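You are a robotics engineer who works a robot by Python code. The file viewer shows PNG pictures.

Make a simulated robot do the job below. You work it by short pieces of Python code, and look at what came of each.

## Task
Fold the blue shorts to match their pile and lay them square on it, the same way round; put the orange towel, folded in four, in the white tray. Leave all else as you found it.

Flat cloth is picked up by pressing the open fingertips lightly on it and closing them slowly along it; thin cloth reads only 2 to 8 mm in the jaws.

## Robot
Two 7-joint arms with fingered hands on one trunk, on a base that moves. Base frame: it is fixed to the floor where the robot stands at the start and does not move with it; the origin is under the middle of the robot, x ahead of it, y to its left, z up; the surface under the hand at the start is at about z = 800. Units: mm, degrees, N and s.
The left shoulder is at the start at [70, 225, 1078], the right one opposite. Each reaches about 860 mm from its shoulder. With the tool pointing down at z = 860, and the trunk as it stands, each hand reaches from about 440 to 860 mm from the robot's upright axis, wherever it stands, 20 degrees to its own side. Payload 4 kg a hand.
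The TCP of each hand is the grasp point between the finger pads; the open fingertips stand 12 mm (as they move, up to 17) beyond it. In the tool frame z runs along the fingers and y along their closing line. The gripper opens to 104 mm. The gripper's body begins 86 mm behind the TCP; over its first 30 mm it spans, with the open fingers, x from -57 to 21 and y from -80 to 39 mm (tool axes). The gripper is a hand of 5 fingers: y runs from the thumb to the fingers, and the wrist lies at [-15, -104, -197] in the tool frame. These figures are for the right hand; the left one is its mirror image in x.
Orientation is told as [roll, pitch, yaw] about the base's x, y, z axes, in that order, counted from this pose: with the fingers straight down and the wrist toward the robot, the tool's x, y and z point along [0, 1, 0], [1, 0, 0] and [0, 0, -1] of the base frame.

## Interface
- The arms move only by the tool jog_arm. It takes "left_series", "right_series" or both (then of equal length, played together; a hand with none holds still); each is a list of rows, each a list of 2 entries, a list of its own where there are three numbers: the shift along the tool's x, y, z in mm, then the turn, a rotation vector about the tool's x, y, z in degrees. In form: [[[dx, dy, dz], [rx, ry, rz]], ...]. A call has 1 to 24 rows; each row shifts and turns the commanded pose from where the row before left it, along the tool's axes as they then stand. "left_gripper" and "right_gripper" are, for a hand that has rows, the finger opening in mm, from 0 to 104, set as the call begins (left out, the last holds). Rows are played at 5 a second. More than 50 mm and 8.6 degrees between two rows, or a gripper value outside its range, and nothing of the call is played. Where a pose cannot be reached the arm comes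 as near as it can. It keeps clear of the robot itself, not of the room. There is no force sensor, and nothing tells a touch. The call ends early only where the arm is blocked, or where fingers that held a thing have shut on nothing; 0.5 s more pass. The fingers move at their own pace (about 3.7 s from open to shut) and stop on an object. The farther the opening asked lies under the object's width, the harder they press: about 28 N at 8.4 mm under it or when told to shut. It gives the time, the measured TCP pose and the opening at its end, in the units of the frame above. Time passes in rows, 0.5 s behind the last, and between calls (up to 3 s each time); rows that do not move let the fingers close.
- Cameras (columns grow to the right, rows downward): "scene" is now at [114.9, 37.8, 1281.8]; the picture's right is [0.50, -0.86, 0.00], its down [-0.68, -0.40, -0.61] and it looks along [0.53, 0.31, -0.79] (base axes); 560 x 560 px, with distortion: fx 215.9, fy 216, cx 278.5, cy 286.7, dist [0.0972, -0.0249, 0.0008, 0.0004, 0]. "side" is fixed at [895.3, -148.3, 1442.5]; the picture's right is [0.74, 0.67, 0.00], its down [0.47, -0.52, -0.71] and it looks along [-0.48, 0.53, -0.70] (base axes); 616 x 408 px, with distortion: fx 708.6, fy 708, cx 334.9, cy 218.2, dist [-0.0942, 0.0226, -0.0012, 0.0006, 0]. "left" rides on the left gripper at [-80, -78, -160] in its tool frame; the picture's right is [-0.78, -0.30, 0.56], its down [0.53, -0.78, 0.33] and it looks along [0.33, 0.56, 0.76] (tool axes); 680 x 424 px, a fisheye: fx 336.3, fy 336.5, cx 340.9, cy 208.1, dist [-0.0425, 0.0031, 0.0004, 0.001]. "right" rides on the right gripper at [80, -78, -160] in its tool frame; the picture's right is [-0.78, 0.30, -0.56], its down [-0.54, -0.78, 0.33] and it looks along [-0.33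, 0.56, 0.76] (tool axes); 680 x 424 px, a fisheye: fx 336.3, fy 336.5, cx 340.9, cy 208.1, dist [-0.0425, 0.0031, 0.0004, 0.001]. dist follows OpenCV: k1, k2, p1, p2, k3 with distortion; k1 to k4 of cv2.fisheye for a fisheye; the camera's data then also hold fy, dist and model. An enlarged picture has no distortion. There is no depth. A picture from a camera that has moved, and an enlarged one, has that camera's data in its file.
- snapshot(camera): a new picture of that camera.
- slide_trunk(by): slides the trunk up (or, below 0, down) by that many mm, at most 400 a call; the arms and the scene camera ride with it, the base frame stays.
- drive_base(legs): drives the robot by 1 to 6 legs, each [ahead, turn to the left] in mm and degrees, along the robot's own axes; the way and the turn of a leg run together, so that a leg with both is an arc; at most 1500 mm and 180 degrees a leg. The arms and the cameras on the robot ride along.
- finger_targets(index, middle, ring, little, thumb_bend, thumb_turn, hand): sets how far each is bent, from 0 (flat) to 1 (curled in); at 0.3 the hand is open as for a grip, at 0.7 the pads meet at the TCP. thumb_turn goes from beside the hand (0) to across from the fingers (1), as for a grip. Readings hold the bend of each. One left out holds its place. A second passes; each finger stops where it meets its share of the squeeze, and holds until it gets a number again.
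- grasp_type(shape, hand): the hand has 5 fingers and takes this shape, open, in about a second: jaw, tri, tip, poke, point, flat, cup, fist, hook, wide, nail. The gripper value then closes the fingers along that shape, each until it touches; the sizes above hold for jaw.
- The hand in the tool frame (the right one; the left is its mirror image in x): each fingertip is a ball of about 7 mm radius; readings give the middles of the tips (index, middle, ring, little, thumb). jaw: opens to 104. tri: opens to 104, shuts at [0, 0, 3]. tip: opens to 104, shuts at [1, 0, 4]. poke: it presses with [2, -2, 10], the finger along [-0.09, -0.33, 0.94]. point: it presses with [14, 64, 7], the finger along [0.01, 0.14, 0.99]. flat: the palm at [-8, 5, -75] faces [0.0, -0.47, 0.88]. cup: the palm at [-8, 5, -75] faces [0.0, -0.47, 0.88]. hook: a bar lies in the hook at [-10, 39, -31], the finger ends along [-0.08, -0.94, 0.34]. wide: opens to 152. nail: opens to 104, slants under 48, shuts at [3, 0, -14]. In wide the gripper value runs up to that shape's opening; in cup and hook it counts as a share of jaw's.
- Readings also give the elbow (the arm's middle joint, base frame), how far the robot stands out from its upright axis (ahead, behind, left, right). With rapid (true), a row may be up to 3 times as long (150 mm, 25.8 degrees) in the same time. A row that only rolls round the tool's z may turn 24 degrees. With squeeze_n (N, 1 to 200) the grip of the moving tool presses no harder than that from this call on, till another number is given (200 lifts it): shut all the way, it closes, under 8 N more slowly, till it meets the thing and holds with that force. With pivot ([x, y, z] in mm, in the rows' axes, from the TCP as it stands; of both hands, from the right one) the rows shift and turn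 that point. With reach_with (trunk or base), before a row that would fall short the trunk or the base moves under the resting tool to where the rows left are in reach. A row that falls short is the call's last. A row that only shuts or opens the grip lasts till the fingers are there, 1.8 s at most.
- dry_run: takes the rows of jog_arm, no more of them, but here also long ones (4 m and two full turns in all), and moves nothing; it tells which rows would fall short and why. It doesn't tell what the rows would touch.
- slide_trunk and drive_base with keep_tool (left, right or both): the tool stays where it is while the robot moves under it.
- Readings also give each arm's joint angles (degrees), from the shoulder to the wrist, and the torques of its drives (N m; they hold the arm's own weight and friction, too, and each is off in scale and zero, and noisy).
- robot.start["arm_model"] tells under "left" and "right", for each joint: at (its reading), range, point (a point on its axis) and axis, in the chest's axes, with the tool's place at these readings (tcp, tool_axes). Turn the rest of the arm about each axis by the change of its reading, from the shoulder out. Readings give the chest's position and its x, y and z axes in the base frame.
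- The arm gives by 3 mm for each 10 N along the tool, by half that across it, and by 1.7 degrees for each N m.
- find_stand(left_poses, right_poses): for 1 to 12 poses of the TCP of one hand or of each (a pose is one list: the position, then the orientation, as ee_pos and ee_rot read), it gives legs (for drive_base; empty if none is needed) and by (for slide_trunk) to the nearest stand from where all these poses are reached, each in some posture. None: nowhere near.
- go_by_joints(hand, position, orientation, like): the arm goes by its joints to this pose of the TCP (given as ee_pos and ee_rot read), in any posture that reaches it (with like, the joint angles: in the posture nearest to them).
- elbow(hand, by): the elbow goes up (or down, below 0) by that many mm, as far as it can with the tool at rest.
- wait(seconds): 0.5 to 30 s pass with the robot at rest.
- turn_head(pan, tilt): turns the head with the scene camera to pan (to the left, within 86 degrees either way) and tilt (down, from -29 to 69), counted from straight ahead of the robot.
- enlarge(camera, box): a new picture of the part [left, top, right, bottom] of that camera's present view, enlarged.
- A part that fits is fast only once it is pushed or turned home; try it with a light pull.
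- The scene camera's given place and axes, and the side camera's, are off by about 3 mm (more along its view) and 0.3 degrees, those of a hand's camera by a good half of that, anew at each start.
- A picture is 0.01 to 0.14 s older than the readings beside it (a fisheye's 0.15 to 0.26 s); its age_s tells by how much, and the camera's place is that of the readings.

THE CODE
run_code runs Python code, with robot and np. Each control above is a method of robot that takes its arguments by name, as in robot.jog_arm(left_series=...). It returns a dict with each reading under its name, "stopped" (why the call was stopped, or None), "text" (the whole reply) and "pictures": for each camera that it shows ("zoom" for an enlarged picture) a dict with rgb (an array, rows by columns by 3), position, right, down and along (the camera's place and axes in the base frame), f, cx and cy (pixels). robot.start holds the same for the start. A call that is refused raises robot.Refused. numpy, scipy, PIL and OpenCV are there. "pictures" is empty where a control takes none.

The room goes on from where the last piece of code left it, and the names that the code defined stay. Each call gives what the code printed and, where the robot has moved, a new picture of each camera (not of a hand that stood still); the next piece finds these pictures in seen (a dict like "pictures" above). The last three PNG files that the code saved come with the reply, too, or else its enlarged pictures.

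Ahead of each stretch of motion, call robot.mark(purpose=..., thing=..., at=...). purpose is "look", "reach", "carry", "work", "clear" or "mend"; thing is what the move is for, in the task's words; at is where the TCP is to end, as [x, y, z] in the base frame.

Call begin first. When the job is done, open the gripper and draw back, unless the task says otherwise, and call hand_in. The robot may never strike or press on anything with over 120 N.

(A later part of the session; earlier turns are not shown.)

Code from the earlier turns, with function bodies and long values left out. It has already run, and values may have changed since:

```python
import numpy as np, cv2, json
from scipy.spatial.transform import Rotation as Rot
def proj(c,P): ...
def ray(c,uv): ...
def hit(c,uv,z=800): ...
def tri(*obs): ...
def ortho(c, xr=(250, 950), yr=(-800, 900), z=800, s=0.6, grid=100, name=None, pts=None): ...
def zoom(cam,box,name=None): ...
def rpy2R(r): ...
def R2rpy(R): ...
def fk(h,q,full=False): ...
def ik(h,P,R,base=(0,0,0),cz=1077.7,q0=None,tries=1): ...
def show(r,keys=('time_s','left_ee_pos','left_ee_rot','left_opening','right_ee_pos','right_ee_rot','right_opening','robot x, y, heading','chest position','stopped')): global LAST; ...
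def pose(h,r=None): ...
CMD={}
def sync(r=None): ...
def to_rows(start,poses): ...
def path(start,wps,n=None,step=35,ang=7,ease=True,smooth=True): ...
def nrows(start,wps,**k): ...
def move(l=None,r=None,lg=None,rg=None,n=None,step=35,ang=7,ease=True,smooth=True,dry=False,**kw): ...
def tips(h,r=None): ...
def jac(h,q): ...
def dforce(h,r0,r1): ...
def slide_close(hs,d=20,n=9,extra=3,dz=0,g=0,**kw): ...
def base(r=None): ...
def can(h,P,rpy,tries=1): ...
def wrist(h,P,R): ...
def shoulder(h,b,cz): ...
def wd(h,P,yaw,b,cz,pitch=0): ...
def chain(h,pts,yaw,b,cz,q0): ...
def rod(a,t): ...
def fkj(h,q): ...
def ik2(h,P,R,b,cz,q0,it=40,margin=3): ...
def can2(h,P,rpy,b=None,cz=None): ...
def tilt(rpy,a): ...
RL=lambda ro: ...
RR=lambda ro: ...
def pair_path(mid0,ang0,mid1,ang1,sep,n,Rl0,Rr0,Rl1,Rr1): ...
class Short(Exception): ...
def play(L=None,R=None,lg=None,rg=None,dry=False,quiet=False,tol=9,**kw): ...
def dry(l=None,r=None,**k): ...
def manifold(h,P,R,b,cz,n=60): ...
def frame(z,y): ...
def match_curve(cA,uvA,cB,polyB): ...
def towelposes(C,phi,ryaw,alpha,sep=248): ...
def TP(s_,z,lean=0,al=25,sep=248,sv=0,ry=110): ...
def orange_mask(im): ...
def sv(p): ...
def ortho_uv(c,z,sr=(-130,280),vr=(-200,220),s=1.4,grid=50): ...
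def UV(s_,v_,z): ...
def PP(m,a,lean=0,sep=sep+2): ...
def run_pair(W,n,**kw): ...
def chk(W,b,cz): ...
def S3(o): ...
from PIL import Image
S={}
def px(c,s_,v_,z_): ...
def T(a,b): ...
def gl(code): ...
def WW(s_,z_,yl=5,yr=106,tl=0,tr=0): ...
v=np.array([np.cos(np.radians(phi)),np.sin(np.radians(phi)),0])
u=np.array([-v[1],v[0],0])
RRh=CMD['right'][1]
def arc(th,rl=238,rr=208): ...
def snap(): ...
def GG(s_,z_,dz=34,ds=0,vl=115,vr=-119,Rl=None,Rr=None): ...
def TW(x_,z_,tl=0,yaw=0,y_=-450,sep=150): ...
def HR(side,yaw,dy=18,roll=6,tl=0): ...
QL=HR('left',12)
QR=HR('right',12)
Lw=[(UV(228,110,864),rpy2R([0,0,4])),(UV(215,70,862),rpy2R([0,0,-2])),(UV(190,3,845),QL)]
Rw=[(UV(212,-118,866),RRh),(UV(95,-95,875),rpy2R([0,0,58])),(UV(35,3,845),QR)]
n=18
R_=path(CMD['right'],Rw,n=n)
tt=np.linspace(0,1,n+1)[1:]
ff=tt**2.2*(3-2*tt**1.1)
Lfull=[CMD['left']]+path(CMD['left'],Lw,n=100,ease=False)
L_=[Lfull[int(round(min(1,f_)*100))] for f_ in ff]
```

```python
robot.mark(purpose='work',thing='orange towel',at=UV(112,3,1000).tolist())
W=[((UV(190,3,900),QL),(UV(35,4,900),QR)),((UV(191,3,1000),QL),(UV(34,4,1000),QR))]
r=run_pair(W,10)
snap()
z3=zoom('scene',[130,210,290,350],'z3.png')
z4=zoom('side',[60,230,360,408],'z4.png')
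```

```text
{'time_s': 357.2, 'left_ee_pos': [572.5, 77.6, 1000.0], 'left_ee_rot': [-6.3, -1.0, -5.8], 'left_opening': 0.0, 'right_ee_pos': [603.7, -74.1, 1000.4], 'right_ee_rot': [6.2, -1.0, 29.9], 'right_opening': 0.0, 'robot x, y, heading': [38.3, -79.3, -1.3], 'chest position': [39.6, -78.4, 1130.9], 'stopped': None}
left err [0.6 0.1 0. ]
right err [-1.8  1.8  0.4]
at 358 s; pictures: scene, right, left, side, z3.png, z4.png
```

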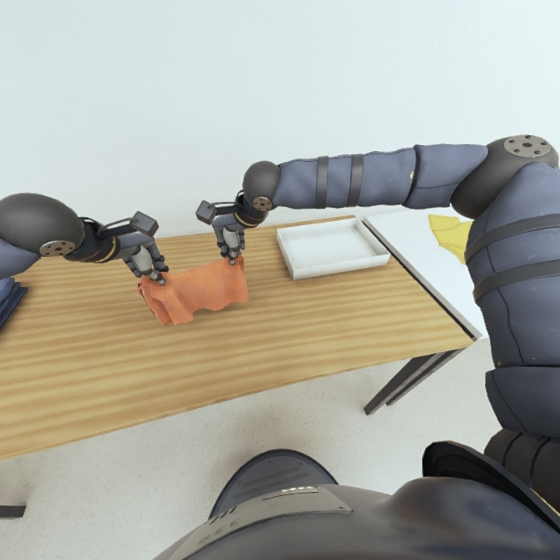

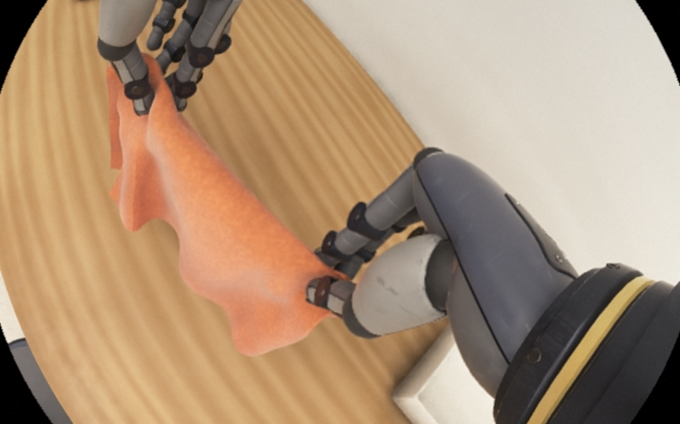

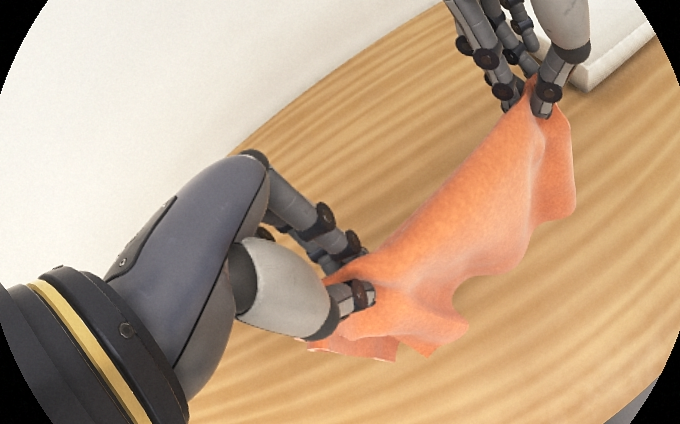

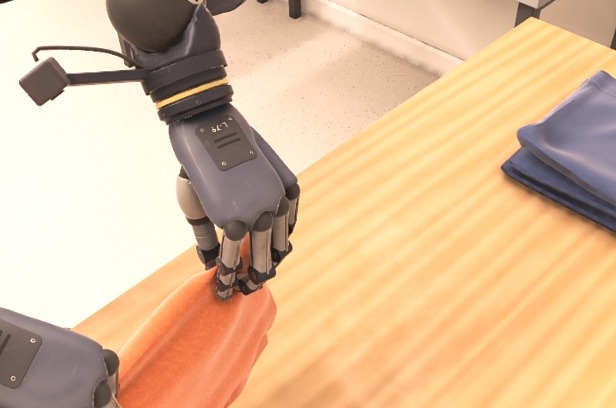

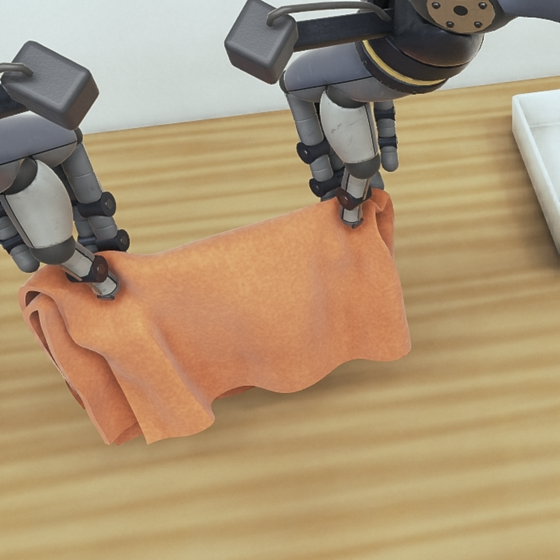

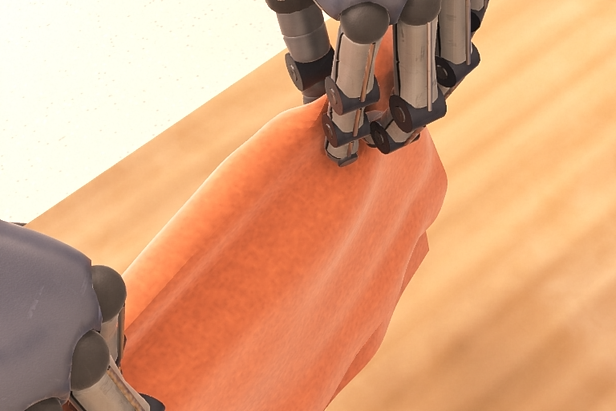

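```python
zt=zoom('scene',[265,195,400,300],'zt.png')
Image.fromarray(np.ascontiguousarray(S['scene']['rgb'])).save('s.png')
for a_ in [(('scene',(174,324)),('left',(427,358))),(('scene',(163,325)),('left',(395,362))),(('scene',(246,301)),('left',(575,207)))]:
    P,e=tri(*[(S[c_],q) for c_,q in a_])[:2];print(sv(P),P[2],e)
```

```text
(208.4, -45.9) 884.5 [1.9, 1.9]
(235.1, -27.5) 873.1 [1.9, 1.9]
(24.9, -51.4) 881.9 [1.1, 1.1]
at 360 s; pictures: zt.png, s.png
```

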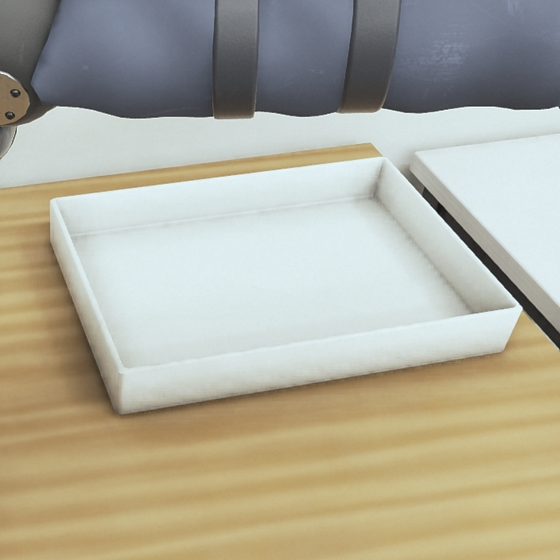

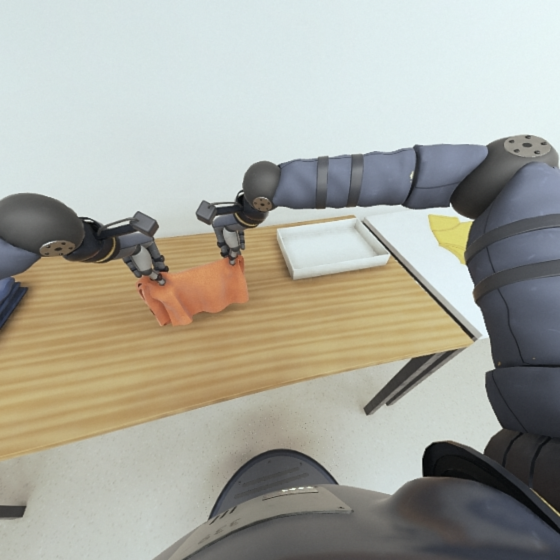

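```python
for q in [(121,415),(503,351)]: print('foot',hit(zt,q,800).round())
for q in [(119,371),(522,308),(386,156),(51,199)]: print('rim',hit(zt,q,852).round())
for q in [(72,234),(374,196)]: print('floor',hit(zt,q,804).round())
def after(legs,b=None):
    x_,y_,h_=b or base()[0]
    for d_,t_ in legs:
        for k in range(50):
            h_+=t_/100; x_+=d_/50*np.cos(np.radians(h_));y_+=d_/50*np.sin(np.radians(h_));h_+=t_/100
    return (x_,y_,h_)
for legs in ([[20,-45],[190,0],[25,38]],[[15,-46],[200,0],[15,40]]):
    bb=after(legs);print(np.round(bb,1))
    dh=np.radians(bb[2]-base()[0][2]);Rz=np.array([[np.cos(dh),-np.sin(dh)],[np.sin(dh),np.cos(dh)]])
    for h in ('left','right'): print(h,(Rz@(CMD[h][0][:2]-np.array(base()[0][:2]))+bb[:2]).round())
    WT=[TW(640,990,sep=157),TW(720,930,5,sep=157),TW(790,890,10,sep=157),TW(865,832,12,sep=157)]
    print(chk(WT,bb,1130))
print(robot.find_stand(left_poses=[list(w[0][0])+list(R2rpy(w[0][1])) for w in WT],right_poses=[list(w[1][0])+list(R2rpy(w[1][1])) for w in WT])['text'])
```

```text
foot [ 680. -273.  800.]
foot [ 679. -627.  800.]
rim [ 678. -268.  852.]
rim [ 676. -622.  852.]
rim [ 931. -626.  852.]
rim [ 931. -271.  852.]
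floor [ 938. -294.  804.]
floor [ 933. -626.  804.]
[ 210.5 -234.9   -8.3]
left [ 758. -145.]
right [ 773. -301.]
[(0, 0, 116, 125), (0, 0, 101, 105), (0, 0, 82, 83), (0, 0, 56, 53)]
[ 201.6 -238.1   -7.3]
left [ 747. -139.]
right [ 765. -295.]
[(0, 0, 114, 124), (0, 0, 99, 104), (0, 0, 79, 82), (0, 0, 51, 51)]
legs: [[0.0, -26.6], [335.4, 0.0], [0.0, 11.6]]
by: 0.0
at 360 s; pictures: scene, side
```

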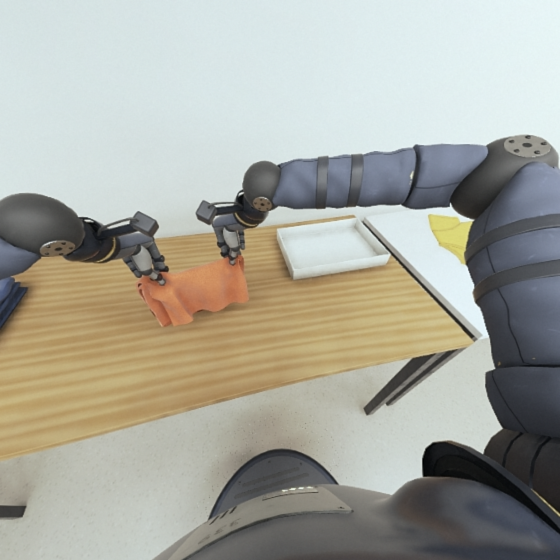

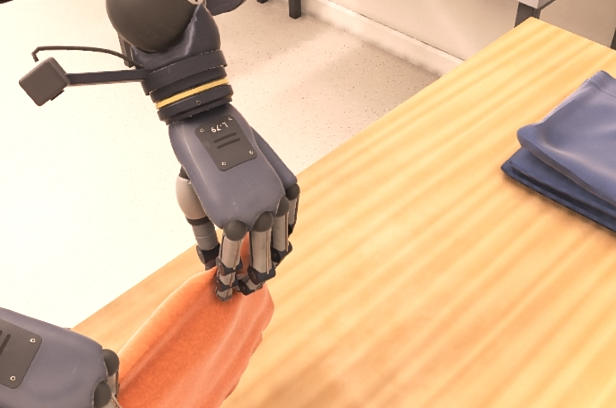

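```python
for legs in ([[40,-24],[165,0]],[[30,-30],[150,0],[30,10]],[[25,-34],[160,0],[30,15]],[[25,-36],[165,0],[30,20]]):
    bb=after(legs);print(legs,np.round(bb,1))
    dh=np.radians(bb[2]-base()[0][2]);Rz=np.array([[np.cos(dh),-np.sin(dh)],[np.sin(dh),np.cos(dh)]])
    print([(Rz@(CMD[h][0][:2]-np.array(base()[0][:2]))+bb[:2]).round() for h in ('left','right')])
    for tl in (5,12):
        WT=[TW(630,950,y_=-460,sep=157),TW(720,905,tl/2,y_=-460,sep=157),TW(790,870,tl,y_=-460,sep=157),TW(853,833,tl,y_=-460,sep=157)]
        print(tl,chk(WT,bb,1130),chk(WT,bb,1095)[-1])
```

```text
[[40, -24], [165, 0]] [ 227.4 -158.   -25.3]
[array([ 777., -232.]), array([ 745., -386.])]
5 [(0, 0, 118, 108), (0, 0, 106, 86), (0, 0, 93, 63), (0, 0, 78, 29)] (0, 0, 80, 32)
12 [(0, 0, 118, 108), (0, 0, 104, 83), (0, 0, 88, 53), (0, 8, 72, 12)] (0, 5, 74, 12)
[[30, -30], [150, 0], [30, 10]] [ 223.1 -177.9  -21.3]
[array([ 777., -214.]), array([ 756., -369.])]
5 [(0, 0, 118, 113), (0, 0, 105, 92), (0, 0, 91, 69), (0, 0, 76, 42)] (0, 0, 77, 45)
12 [(0, 0, 118, 113), (0, 0, 103, 89), (0, 0, 86, 61), (0, 0, 70, 25)] (0, 0, 71, 29)
[[25, -34], [160, 0], [30, 15]] [ 220.  -192.5  -20.3]
[array([ 774., -218.]), array([ 756., -374.])]
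5 [(0, 0, 120, 115), (0, 0, 106, 94), (0, 0, 92, 71), (0, 0, 76, 45)] (0, 0, 78, 47)
12 [(0, 0, 120, 115), (0, 0, 105, 91), (0, 0, 87, 63), (0, 0, 70, 30)] (0, 0, 72, 33)
[[25, -36], [165, 0], [30, 20]] [ 220.6 -200.2  -17.3]
[array([ 775., -197.]), array([ 765., -354.])]
5 [(0, 0, 119, 118), (0, 0, 105, 97), (0, 0, 90, 76), (0, 0, 74, 52)] (0, 0, 76, 54)
12 [(0, 0, 119, 118), (0, 0, 103, 95), (0, 0, 85, 69), (0, 0, 68, 41)] (0, 0, 69, 43)
at 360 s; pictures: none, as the robot has not moved
```

```python
legs=[[25,-34],[160,0],[30,15]]
bb=after(legs);b0=base()[0]
dh=np.radians(b0[2]-bb[2]);Rz=Rot.from_euler('z',dh).as_matrix()
def back(P,Q): return (Rz@(P-np.array([bb[0],bb[1],0]))+np.array([b0[0],b0[1],0]),Rz@Q)
w=TW(622,990,y_=-460,sep=157)
W=[(back(*w[0]),back(*w[1]))]
print(W[0][0][0],W[0][1][0],chk(W,b0,1130))
robot.mark(purpose='carry',thing='orange towel',at=[853,-460,833])
r=run_pair(W,9)
r=robot.drive_base(legs=legs);show(r);sync(r);print(r['stopped'])
```

```text
[ 481.1854796  -126.19359415  990.        ] [ 532.29967985 -274.64001052  990.        ] [(0, 0, 120, 116)]
{'time_s': 362.2, 'left_ee_pos': [482.7, -126.6, 990.2], 'left_ee_rot': [-6.3, -1.1, 1.2], 'left_opening': 0.0, 'right_ee_pos': [531.7, -273.2, 990.2], 'right_ee_rot': [6.3, -1.3, 37.0], 'right_opening': 0.0, 'robot x, y, heading': [38.3, -79.3, -1.4], 'chest position': [39.8, -79.1, 1129.9], 'stopped': None}
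left err [ 1.5 -0.4  0.2]
right err [-0.6  1.4  0.2]
{'time_s': 366.3, 'left_ee_pos': [621.8, -378.2, 990.5], 'left_ee_rot': [-6.3, -1.1, -17.6], 'left_opening': 0.0, 'right_ee_pos': [621.2, -533.9, 990.8], 'right_ee_rot': [6.2, -1.0, 18.4], 'right_opening': 0.0, 'robot x, y, heading': [221.1, -193.7, -19.8], 'chest position': [217.7, -191.8, 1129.9], 'stopped': None}
None
at 366 s; pictures: scene, right, left, side
```

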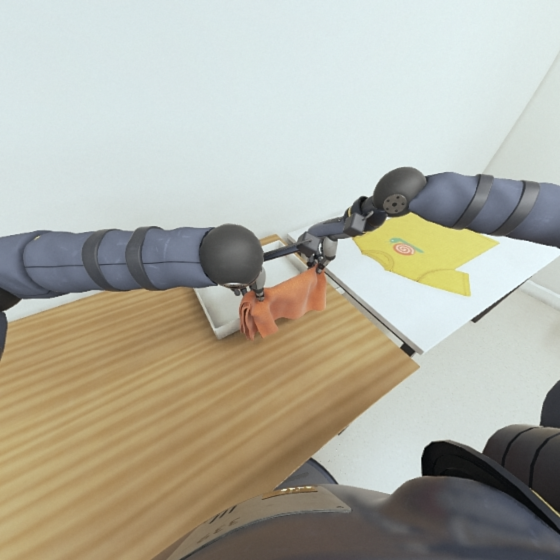

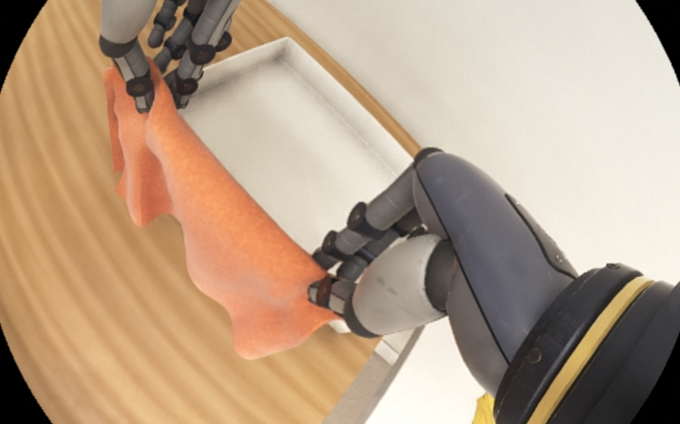

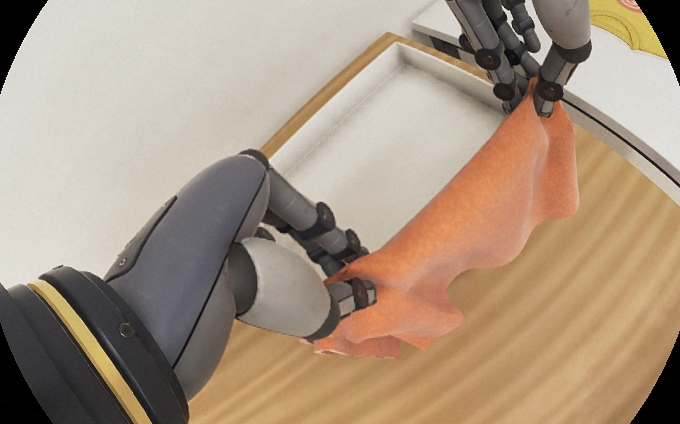

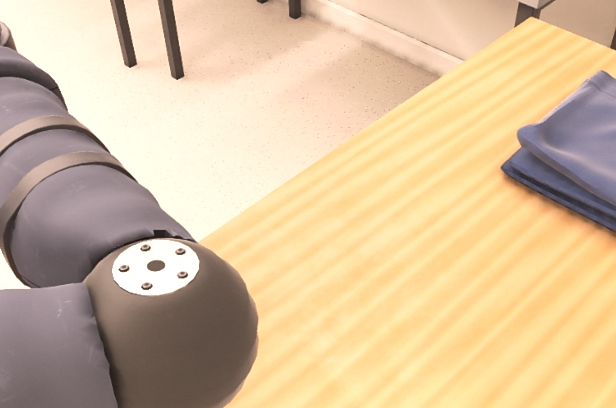

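```python
snap()
print('far-left rim',hit(S['right'],(287,37),852).round(),'far-right rim',hit(S['left'],(398,41),852).round())
print('floor corners',hit(S['right'],(283,57),804).round(),hit(S['left'],(403,66),804).round())
print('near-left rim/foot',hit(S['scene'],(216,332),852).round(),hit(S['scene'],(219,339),800).round())
WL=[TW(645,940,0,y_=-460,sep=156),TW(710,905,3,y_=-460,sep=156),TW(775,880,7,y_=-460,sep=156)]
L_=path(CMD['left'],[w[0] for w in WL+[TW(853,834,10,y_=-460,sep=156)]],n=20);R_=path(CMD['right'],[w[1] for w in WL+[TW(853,834,10,y_=-460,sep=156)]],n=20)
print(robot.dry_run(left_series=to_rows(CMD['left'],L_),right_series=to_rows(CMD['right'],R_))['text'][:300])
```

```text
far-left rim [ 934. -271.  852.] far-right rim [ 924. -629.  852.]
floor corners [ 946. -275.  804.] [ 926. -616.  804.]
near-left rim/foot [ 671. -272.  852.] [ 682. -273.  800.]
every row is in reach
left fingertips at the last pose, as now bent (base frame): [[857.0, -390.0, 829.0], [862.0, -375.0, 827.0], [864.0, -355.0, 828.0], [871.0, -340.0, 838.0], [840.0, -380.0, 832.0]]
right fingertips at the last pose, as now bent (base frame): [[854.0, -529.0, 829.0], [861.0, -54
at 369 s; pictures: scene, side
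```

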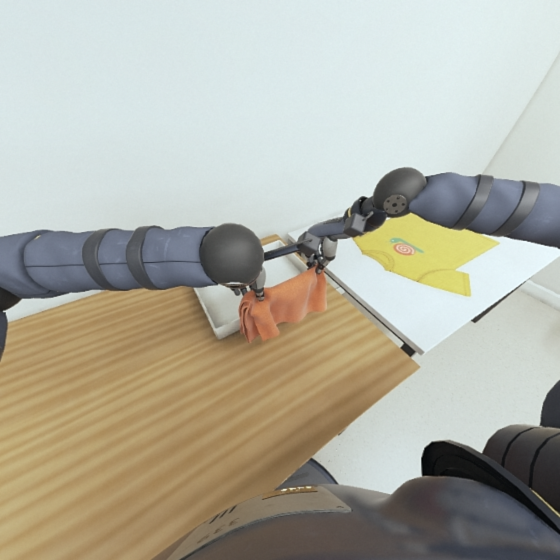

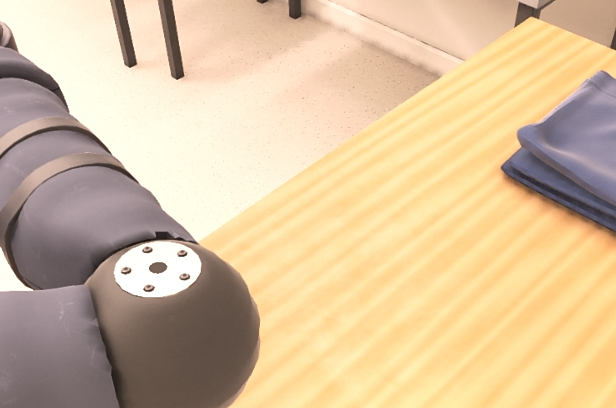

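```python
WL=[TW(630,955,0,y_=-460,sep=156),TW(675,934,2,y_=-460,sep=156),TW(725,905,5,y_=-460,sep=156),TW(762,886,7,y_=-460,sep=156)]
r=run_pair(WL,12)
snap()
z3=zoom('scene',[185,225,345,355],'z3.png')
```

```text
{'time_s': 371.5, 'left_ee_pos': [763.9, -382.2, 886.8], 'left_ee_rot': [-8.6, 5.7, -18.0], 'left_opening': 0.0, 'right_ee_pos': [763.0, -536.4, 885.1], 'right_ee_rot': [8.2, 5.4, 18.2], 'right_opening': 0.0, 'robot x, y, heading': [221.1, -193.7, -19.8], 'chest position': [219.4, -191.3, 1131.0], 'stopped': None}
left err [ 1.9 -0.2  0.8]
right err [ 1.   1.6 -0.9]
at 372 s; pictures: scene, right, left, side, z3.png
```

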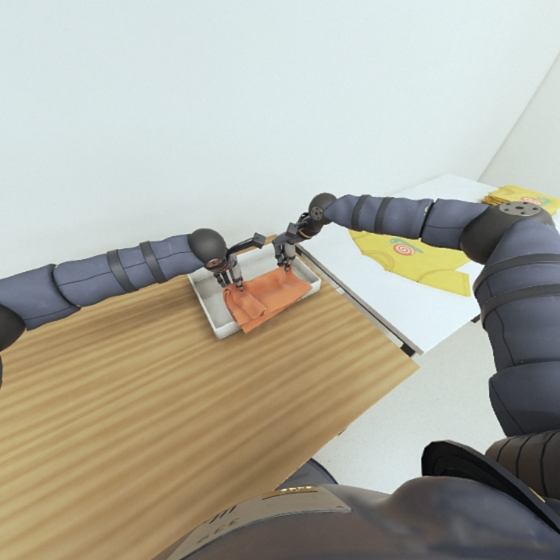

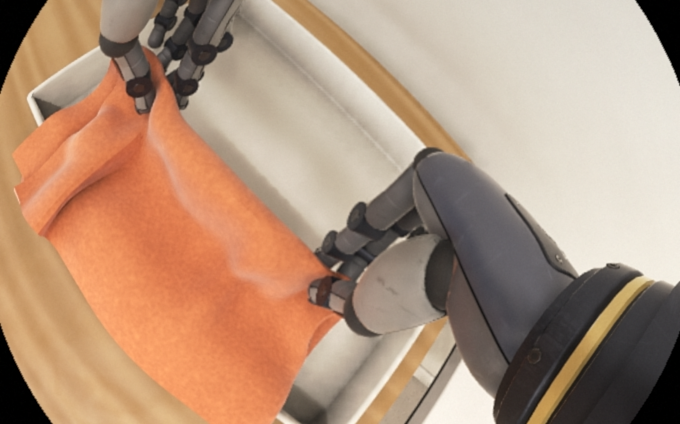

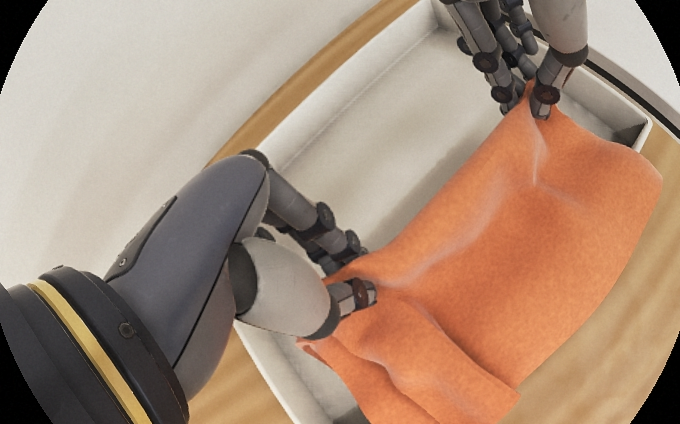

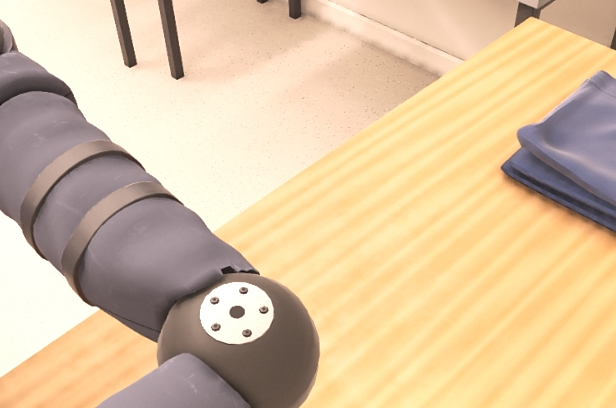

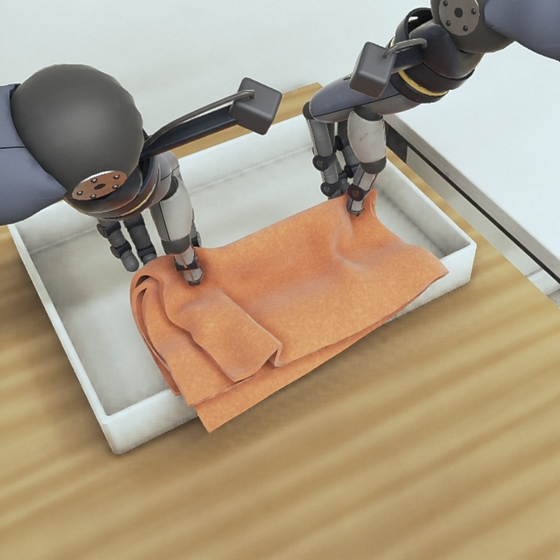

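```python
WL=[TW(812,866,9,y_=-460,sep=156),TW(855,835,10,y_=-460,sep=156)]
r=run_pair(WL,9)
snap()
z3=zoom('scene',[185,225,335,345],'z3.png')
Image.fromarray(np.hstack([ortho(S[c_],(640,960),(-660,-240),815,1.5,50,None) for c_ in ('scene','left','right')])).save('o.png') if False else None
```

```text
{'time_s': 374.0, 'left_ee_pos': [855.4, -382.7, 835.3], 'left_ee_rot': [-9.6, 8.4, -18.3], 'left_opening': 0.0, 'right_ee_pos': [856.3, -536.8, 834.7], 'right_ee_rot': [9.1, 8.3, 18.4], 'right_opening': 0.0, 'robot x, y, heading': [221.1, -193.7, -19.8], 'chest position': [218.9, -191.2, 1129.1], 'stopped': None}
left err [ 0.4 -0.7  0.3]
right err [ 1.3  1.2 -0.3]
at 374 s; pictures: scene, right, left, side, z3.png
```

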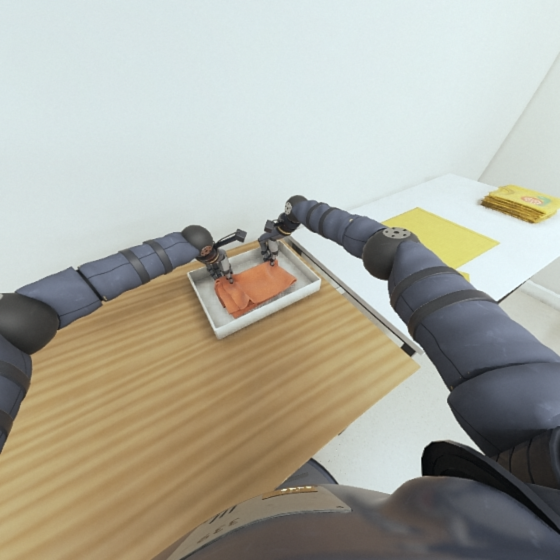

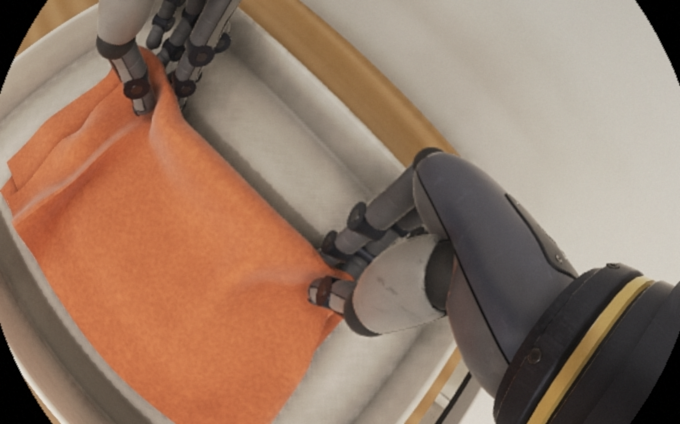

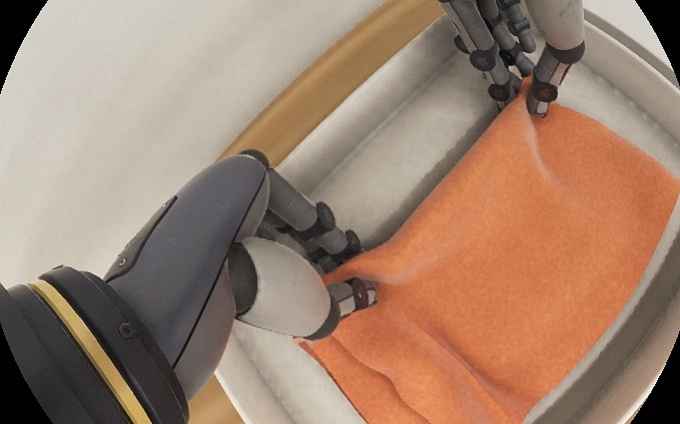

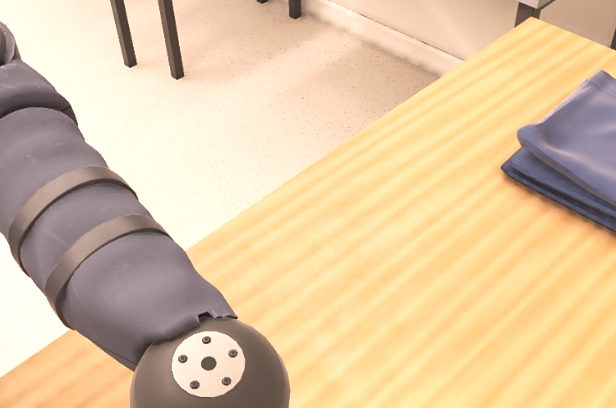

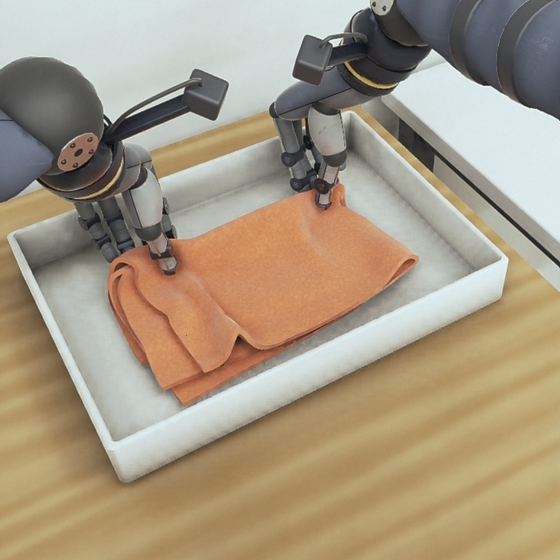

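```python
robot.mark(purpose='clear',thing='orange towel',at=[860,-460,880])
w=TW(861,838,10,y_=-460,sep=156)
r=move(l=[w[0]],r=[w[1]],lg=38,rg=38,n=6)
snap()
z3=zoom('scene',[195,240,315,335],'z3.png')
print(r['left_bend'],r['right_bend'])
```

```text
{'time_s': 376.2, 'left_ee_pos': [861.9, -381.7, 837.3], 'left_ee_rot': [-9.4, 8.4, -18.2], 'left_opening': 38.1, 'right_ee_pos': [862.8, -538.5, 836.9], 'right_ee_rot': [8.9, 8.4, 18.3], 'right_opening': 38.4, 'robot x, y, heading': [221.1, -193.7, -19.8], 'chest position': [219.0, -191.4, 1129.1], 'stopped': None}
left err [ 0.9  0.3 -0.7]
right err [ 1.8 -0.5 -1.1]
[0.55, 0.55, 0.55, 0.56, 0.55, 1.0] [0.56, 0.56, 0.55, 0.55, 0.54, 1.0]
at 376 s; pictures: scene, right, left, side, z3.png
```

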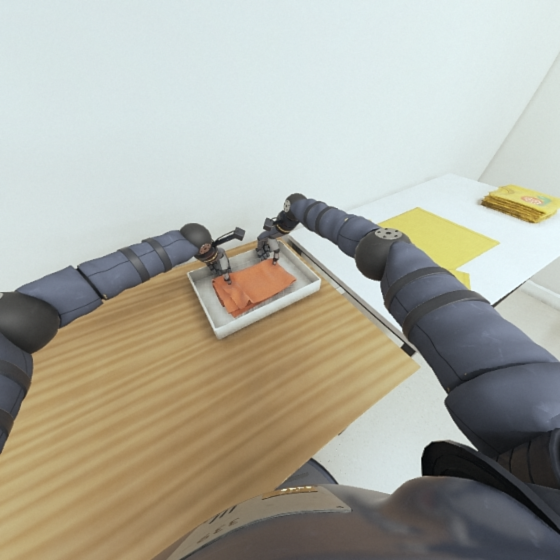

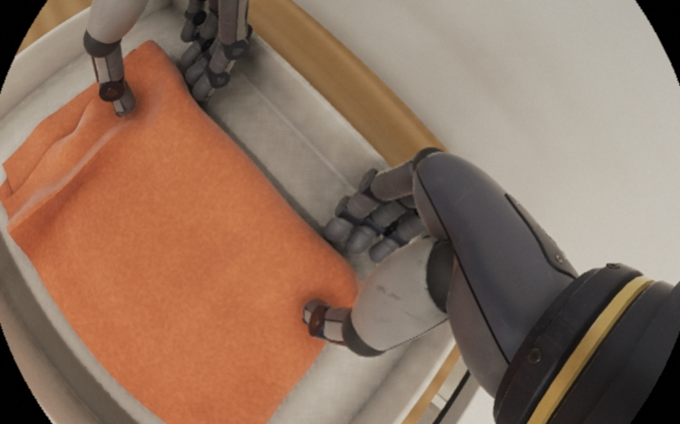

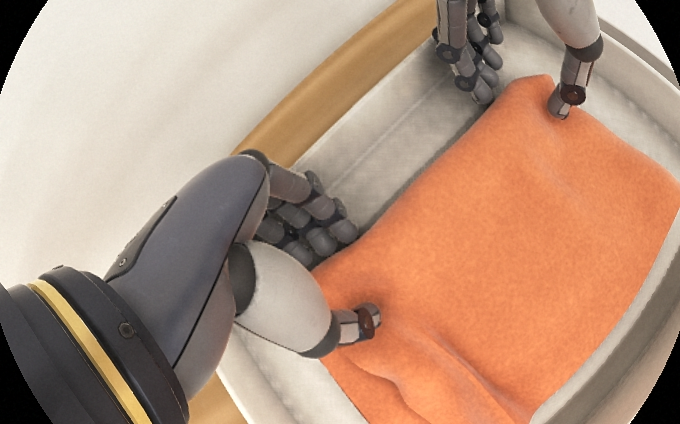

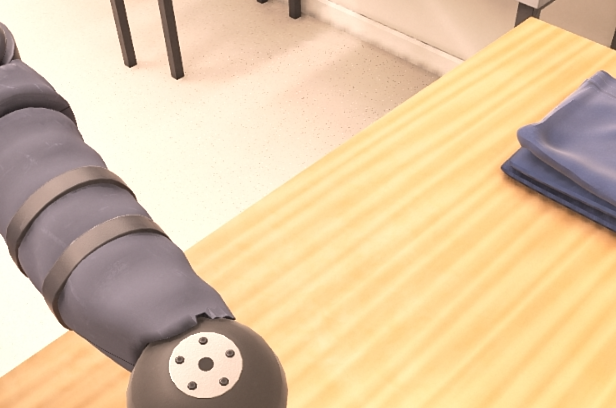

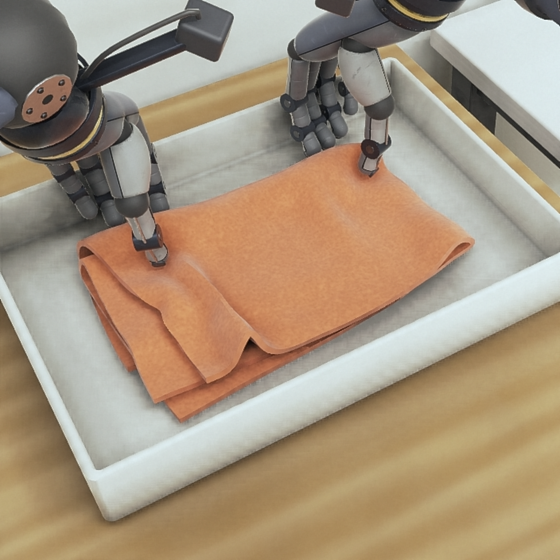

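```python
robot.mark(purpose='clear',thing='orange towel',at=[815,-460,905])
W=[TW(858,868,8,y_=-460,sep=160),TW(815,905,0,y_=-455,sep=185)]
r=run_pair(W,7)
snap()
z3=zoom('scene',[200,245,310,330],'z3.png')
Image.fromarray(np.hstack([ortho(S[c_],(660,950),(-640,-260),818,1.5,50,None) for c_ in ('scene','left','right')])).save('o.png')
z5=zoom('scene',[208,275,268,325],'z5.png')
```

```text
{'time_s': 378.2, 'left_ee_pos': [816.6, -361.4, 904.6], 'left_ee_rot': [-6.1, -0.8, -17.8], 'left_opening': 38.1, 'right_ee_pos': [816.9, -547.6, 904.2], 'right_ee_rot': [6.0, -0.8, 18.1], 'right_opening': 38.4, 'robot x, y, heading': [221.1, -193.7, -19.8], 'chest position': [219.4, -191.3, 1128.9], 'stopped': None}
left err [ 1.6  1.1 -0.4]
right err [ 1.9 -0.1 -0.8]
at 378 s; pictures: scene, right, left, side, z3.png, o.png, z5.png
```

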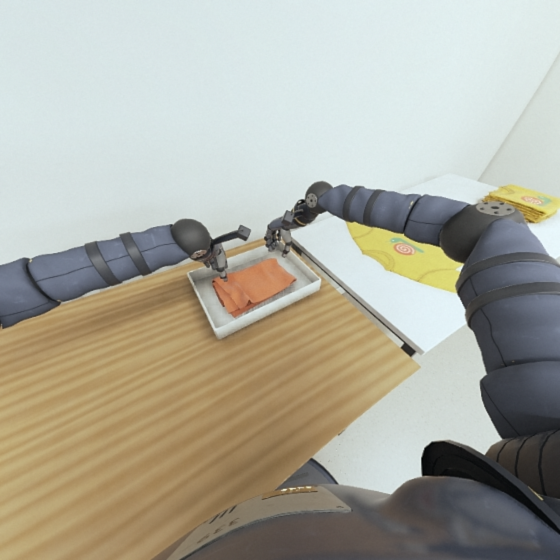

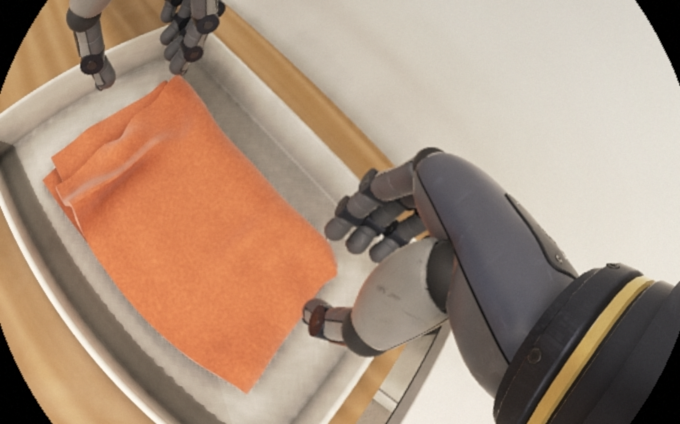

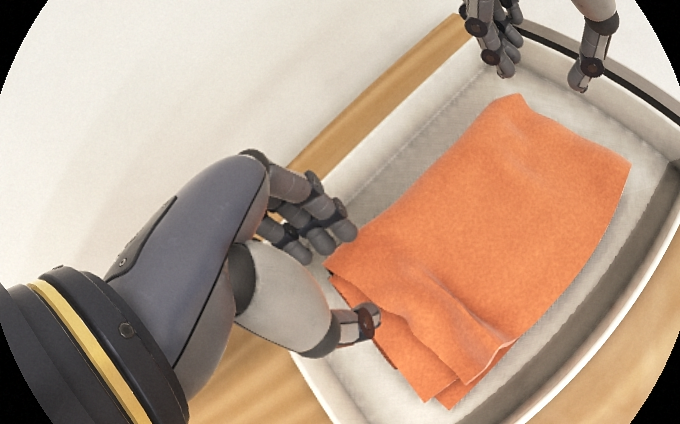

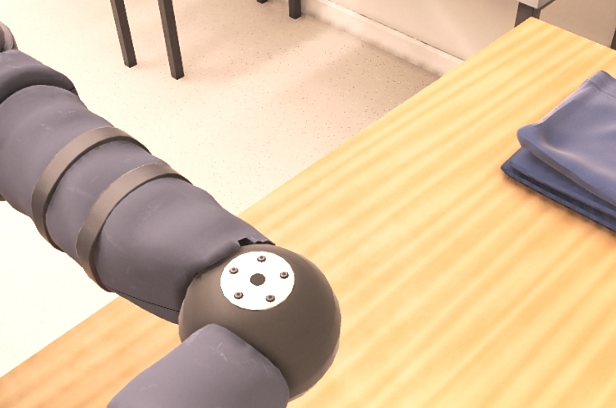

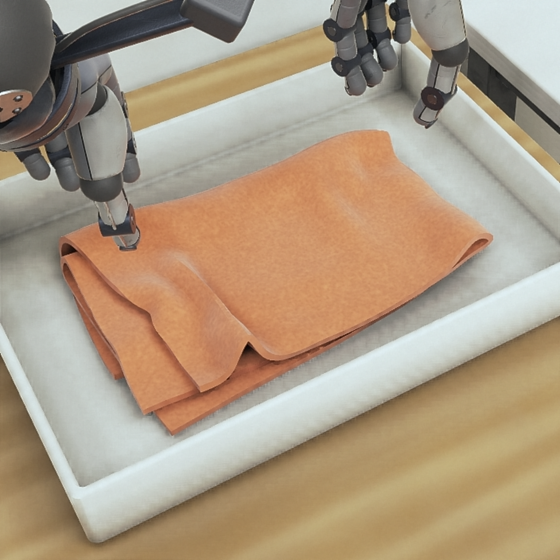

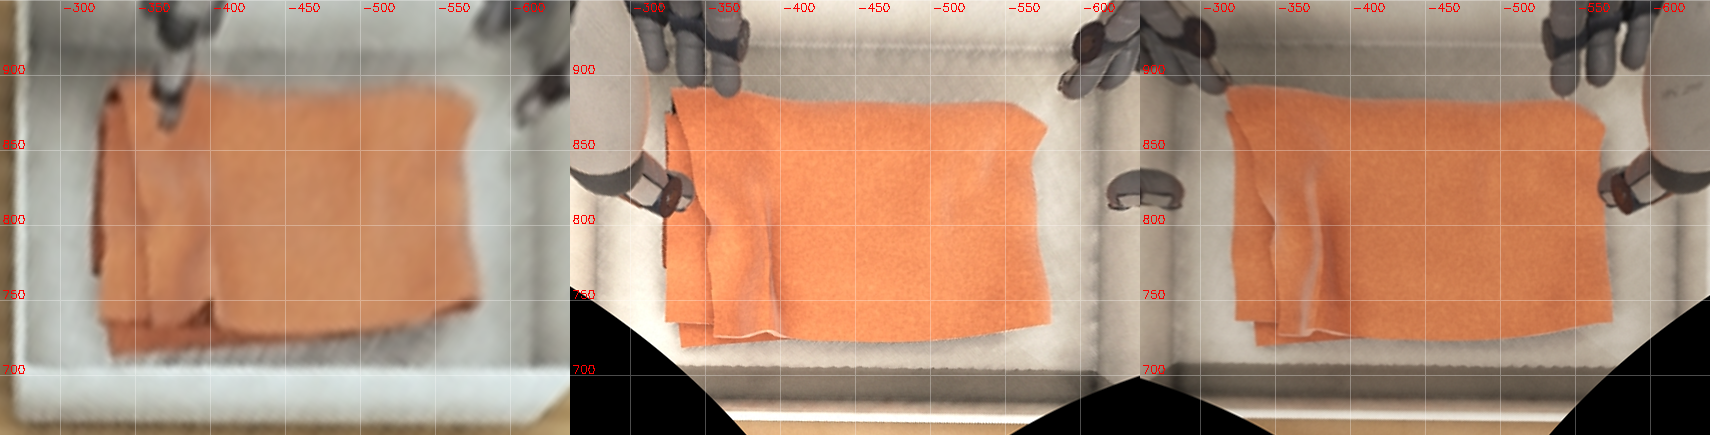

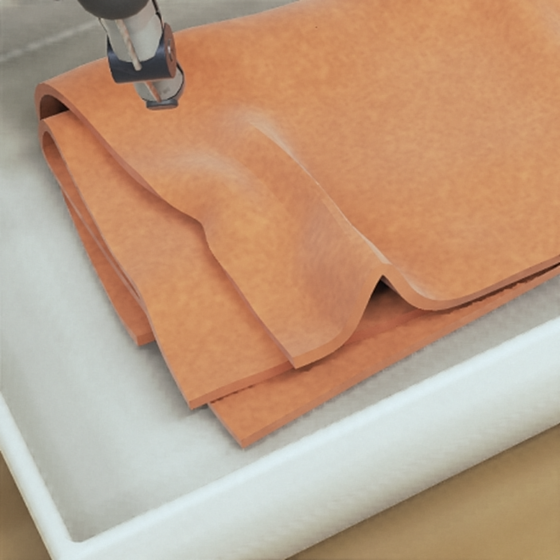

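```python
z6=zoom('left',[380,300,530,424],'z6.png')
z7=zoom('right',[30,130,150,250],'z7.png')
z8=zoom('left',[305,230,405,330],'z8.png')
```

```text
at 378 s; pictures: z6.png, z7.png, z8.png
```

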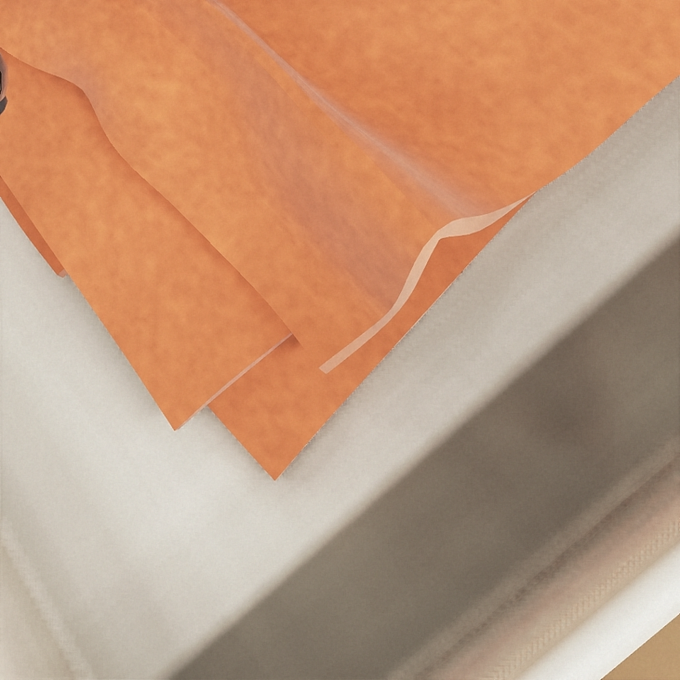

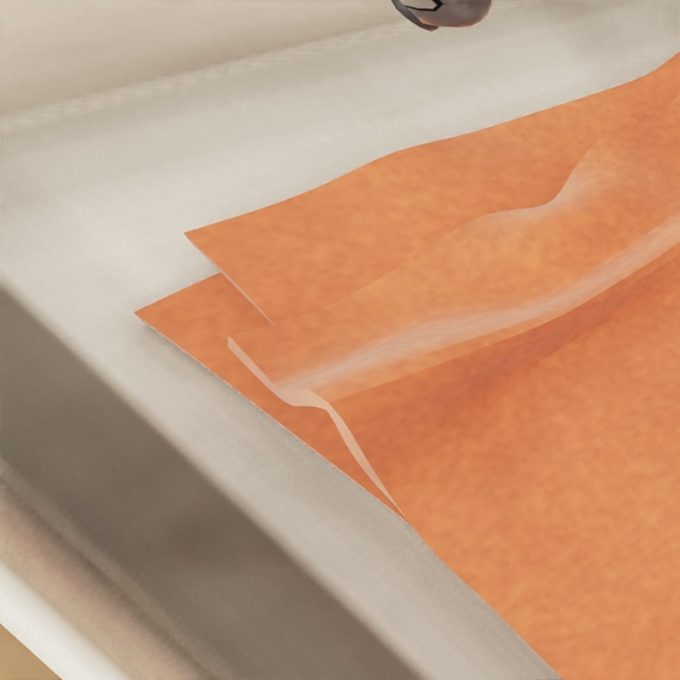

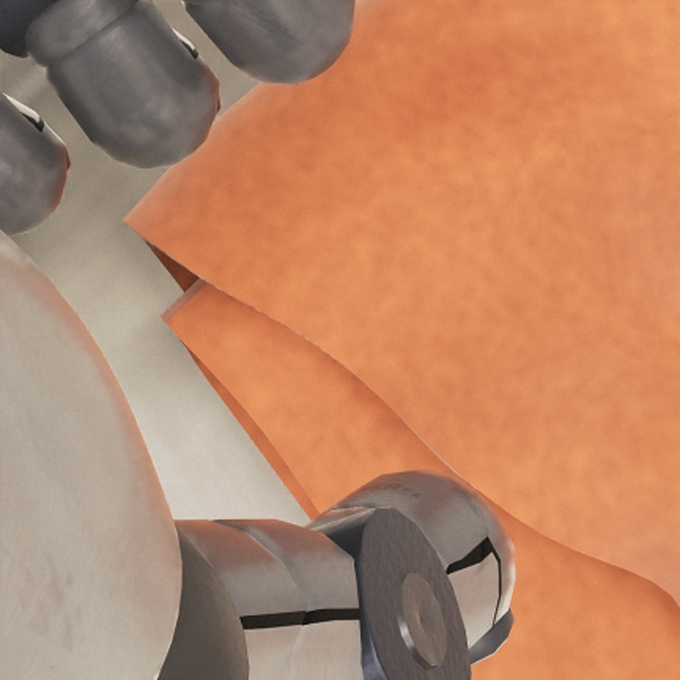

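```python
def t3(*a_):
    P,e=tri(*a_)[:2];return P.round(1),e
print('top corner',t3((z6,(322,370)),(z7,(230,341))),t3((z6,(322,370)),(z5,(295,363))))
print('2nd',t3((z6,(176,430)),(z7,(185,233))),t3((z6,(176,430)),(z5,(189,405))))
print('3rd',t3((z6,(275,480)),(z7,(135,313))),t3((z6,(275,480)),(z5,(243,445))))
print('4th',t3((z6,(60,275)),(z5,(138,343))))
print('tent apex',t3((z6,(438,233)),(z7,(328,403))),t3((z6,(438,233)),(z5,(386,268))))
print('loop',t3((z8,(125,220)),(z5,(38,90))),t3((S['left'],(324,263)),(S['right'],(178,75))))
print('right near corner',t3((S['left'],(631,163)),(S['right'],(248,393))),'right far',t3((S['left'],(519,93)),(S['right'],(337,272))))
```

```text
top corner (array([ 726.6, -356.4,  823.6]), [0.8, 0.8]) (array([ 725.1, -358.2,  827.9]), [1.3, 1.3])
2nd (array([ 735.9, -323.3,  817.3]), [0.9, 0.9]) (array([ 734.3, -325. ,  819.5]), [1.2, 1.2])
3rd (array([ 718.7, -331.9,  808.9]), [0.8, 0.8]) (array([ 717.2, -334. ,  811.6]), [1.6, 1.6])
4th (array([ 772. , -321.7,  812.2]), [1.3, 1.3])
tent apex (array([ 729.5, -392.1,  847.2]), [0.8, 0.8]) (array([ 728. , -393.6,  848.8]), [1.5, 1.5])
loop (array([ 878.8, -332. ,  833.3]), [1.2, 1.2]) (array([ 876.9, -334.5,  838.3]), [0.5, 0.5])
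right near corner (array([ 735.5, -572.9,  828.5]), [0.8, 0.8]) right far (array([ 855.7, -564.9,  836.5]), [1.1, 1.1])
at 378 s; pictures: none, as the robot has not moved
```

```python
robot.mark(purpose='clear',thing='orange towel',at=[600,-420,990])
W=[((np.array([760,-330,960.]),rpy2R([-3,0,-19])),(np.array([745,-560,960.]),rpy2R([3,0,5]))),((np.array([650,-190,1000.]),rpy2R([0,0,-20])),(np.array([560,-590,1000.]),rpy2R([0,0,-15])))]
L_=path(CMD['left'],[w[0] for w in W],n=12);R_=path(CMD['right'],[w[1] for w in W],n=12)
r=run_pair(W,12,lg=80,rg=80)
snap()
z3=zoom('scene',[180,225,335,350],'z3.png')
z4=zoom('side',[470,50,616,250],'z4.png')
print('tray near-left foot',hit(S['scene'],(219,339),800).round())
```

```text
{'time_s': 381.0, 'left_ee_pos': [650.8, -189.5, 999.3], 'left_ee_rot': [-0.3, -0.3, -19.9], 'left_opening': 80.6, 'right_ee_pos': [561.3, -589.6, 1000.1], 'right_ee_rot': [0.0, 0.0, -15.1], 'right_opening': 77.4, 'robot x, y, heading': [221.1, -193.7, -19.8], 'chest position': [218.6, -191.0, 1130.3], 'stopped': None}
left err [ 0.8  0.5 -0.7]
right err [1.3 0.4 0.1]
tray near-left foot [ 682. -273.  800.]
at 381 s; pictures: scene, right, left, side, z3.png, z4.png
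```

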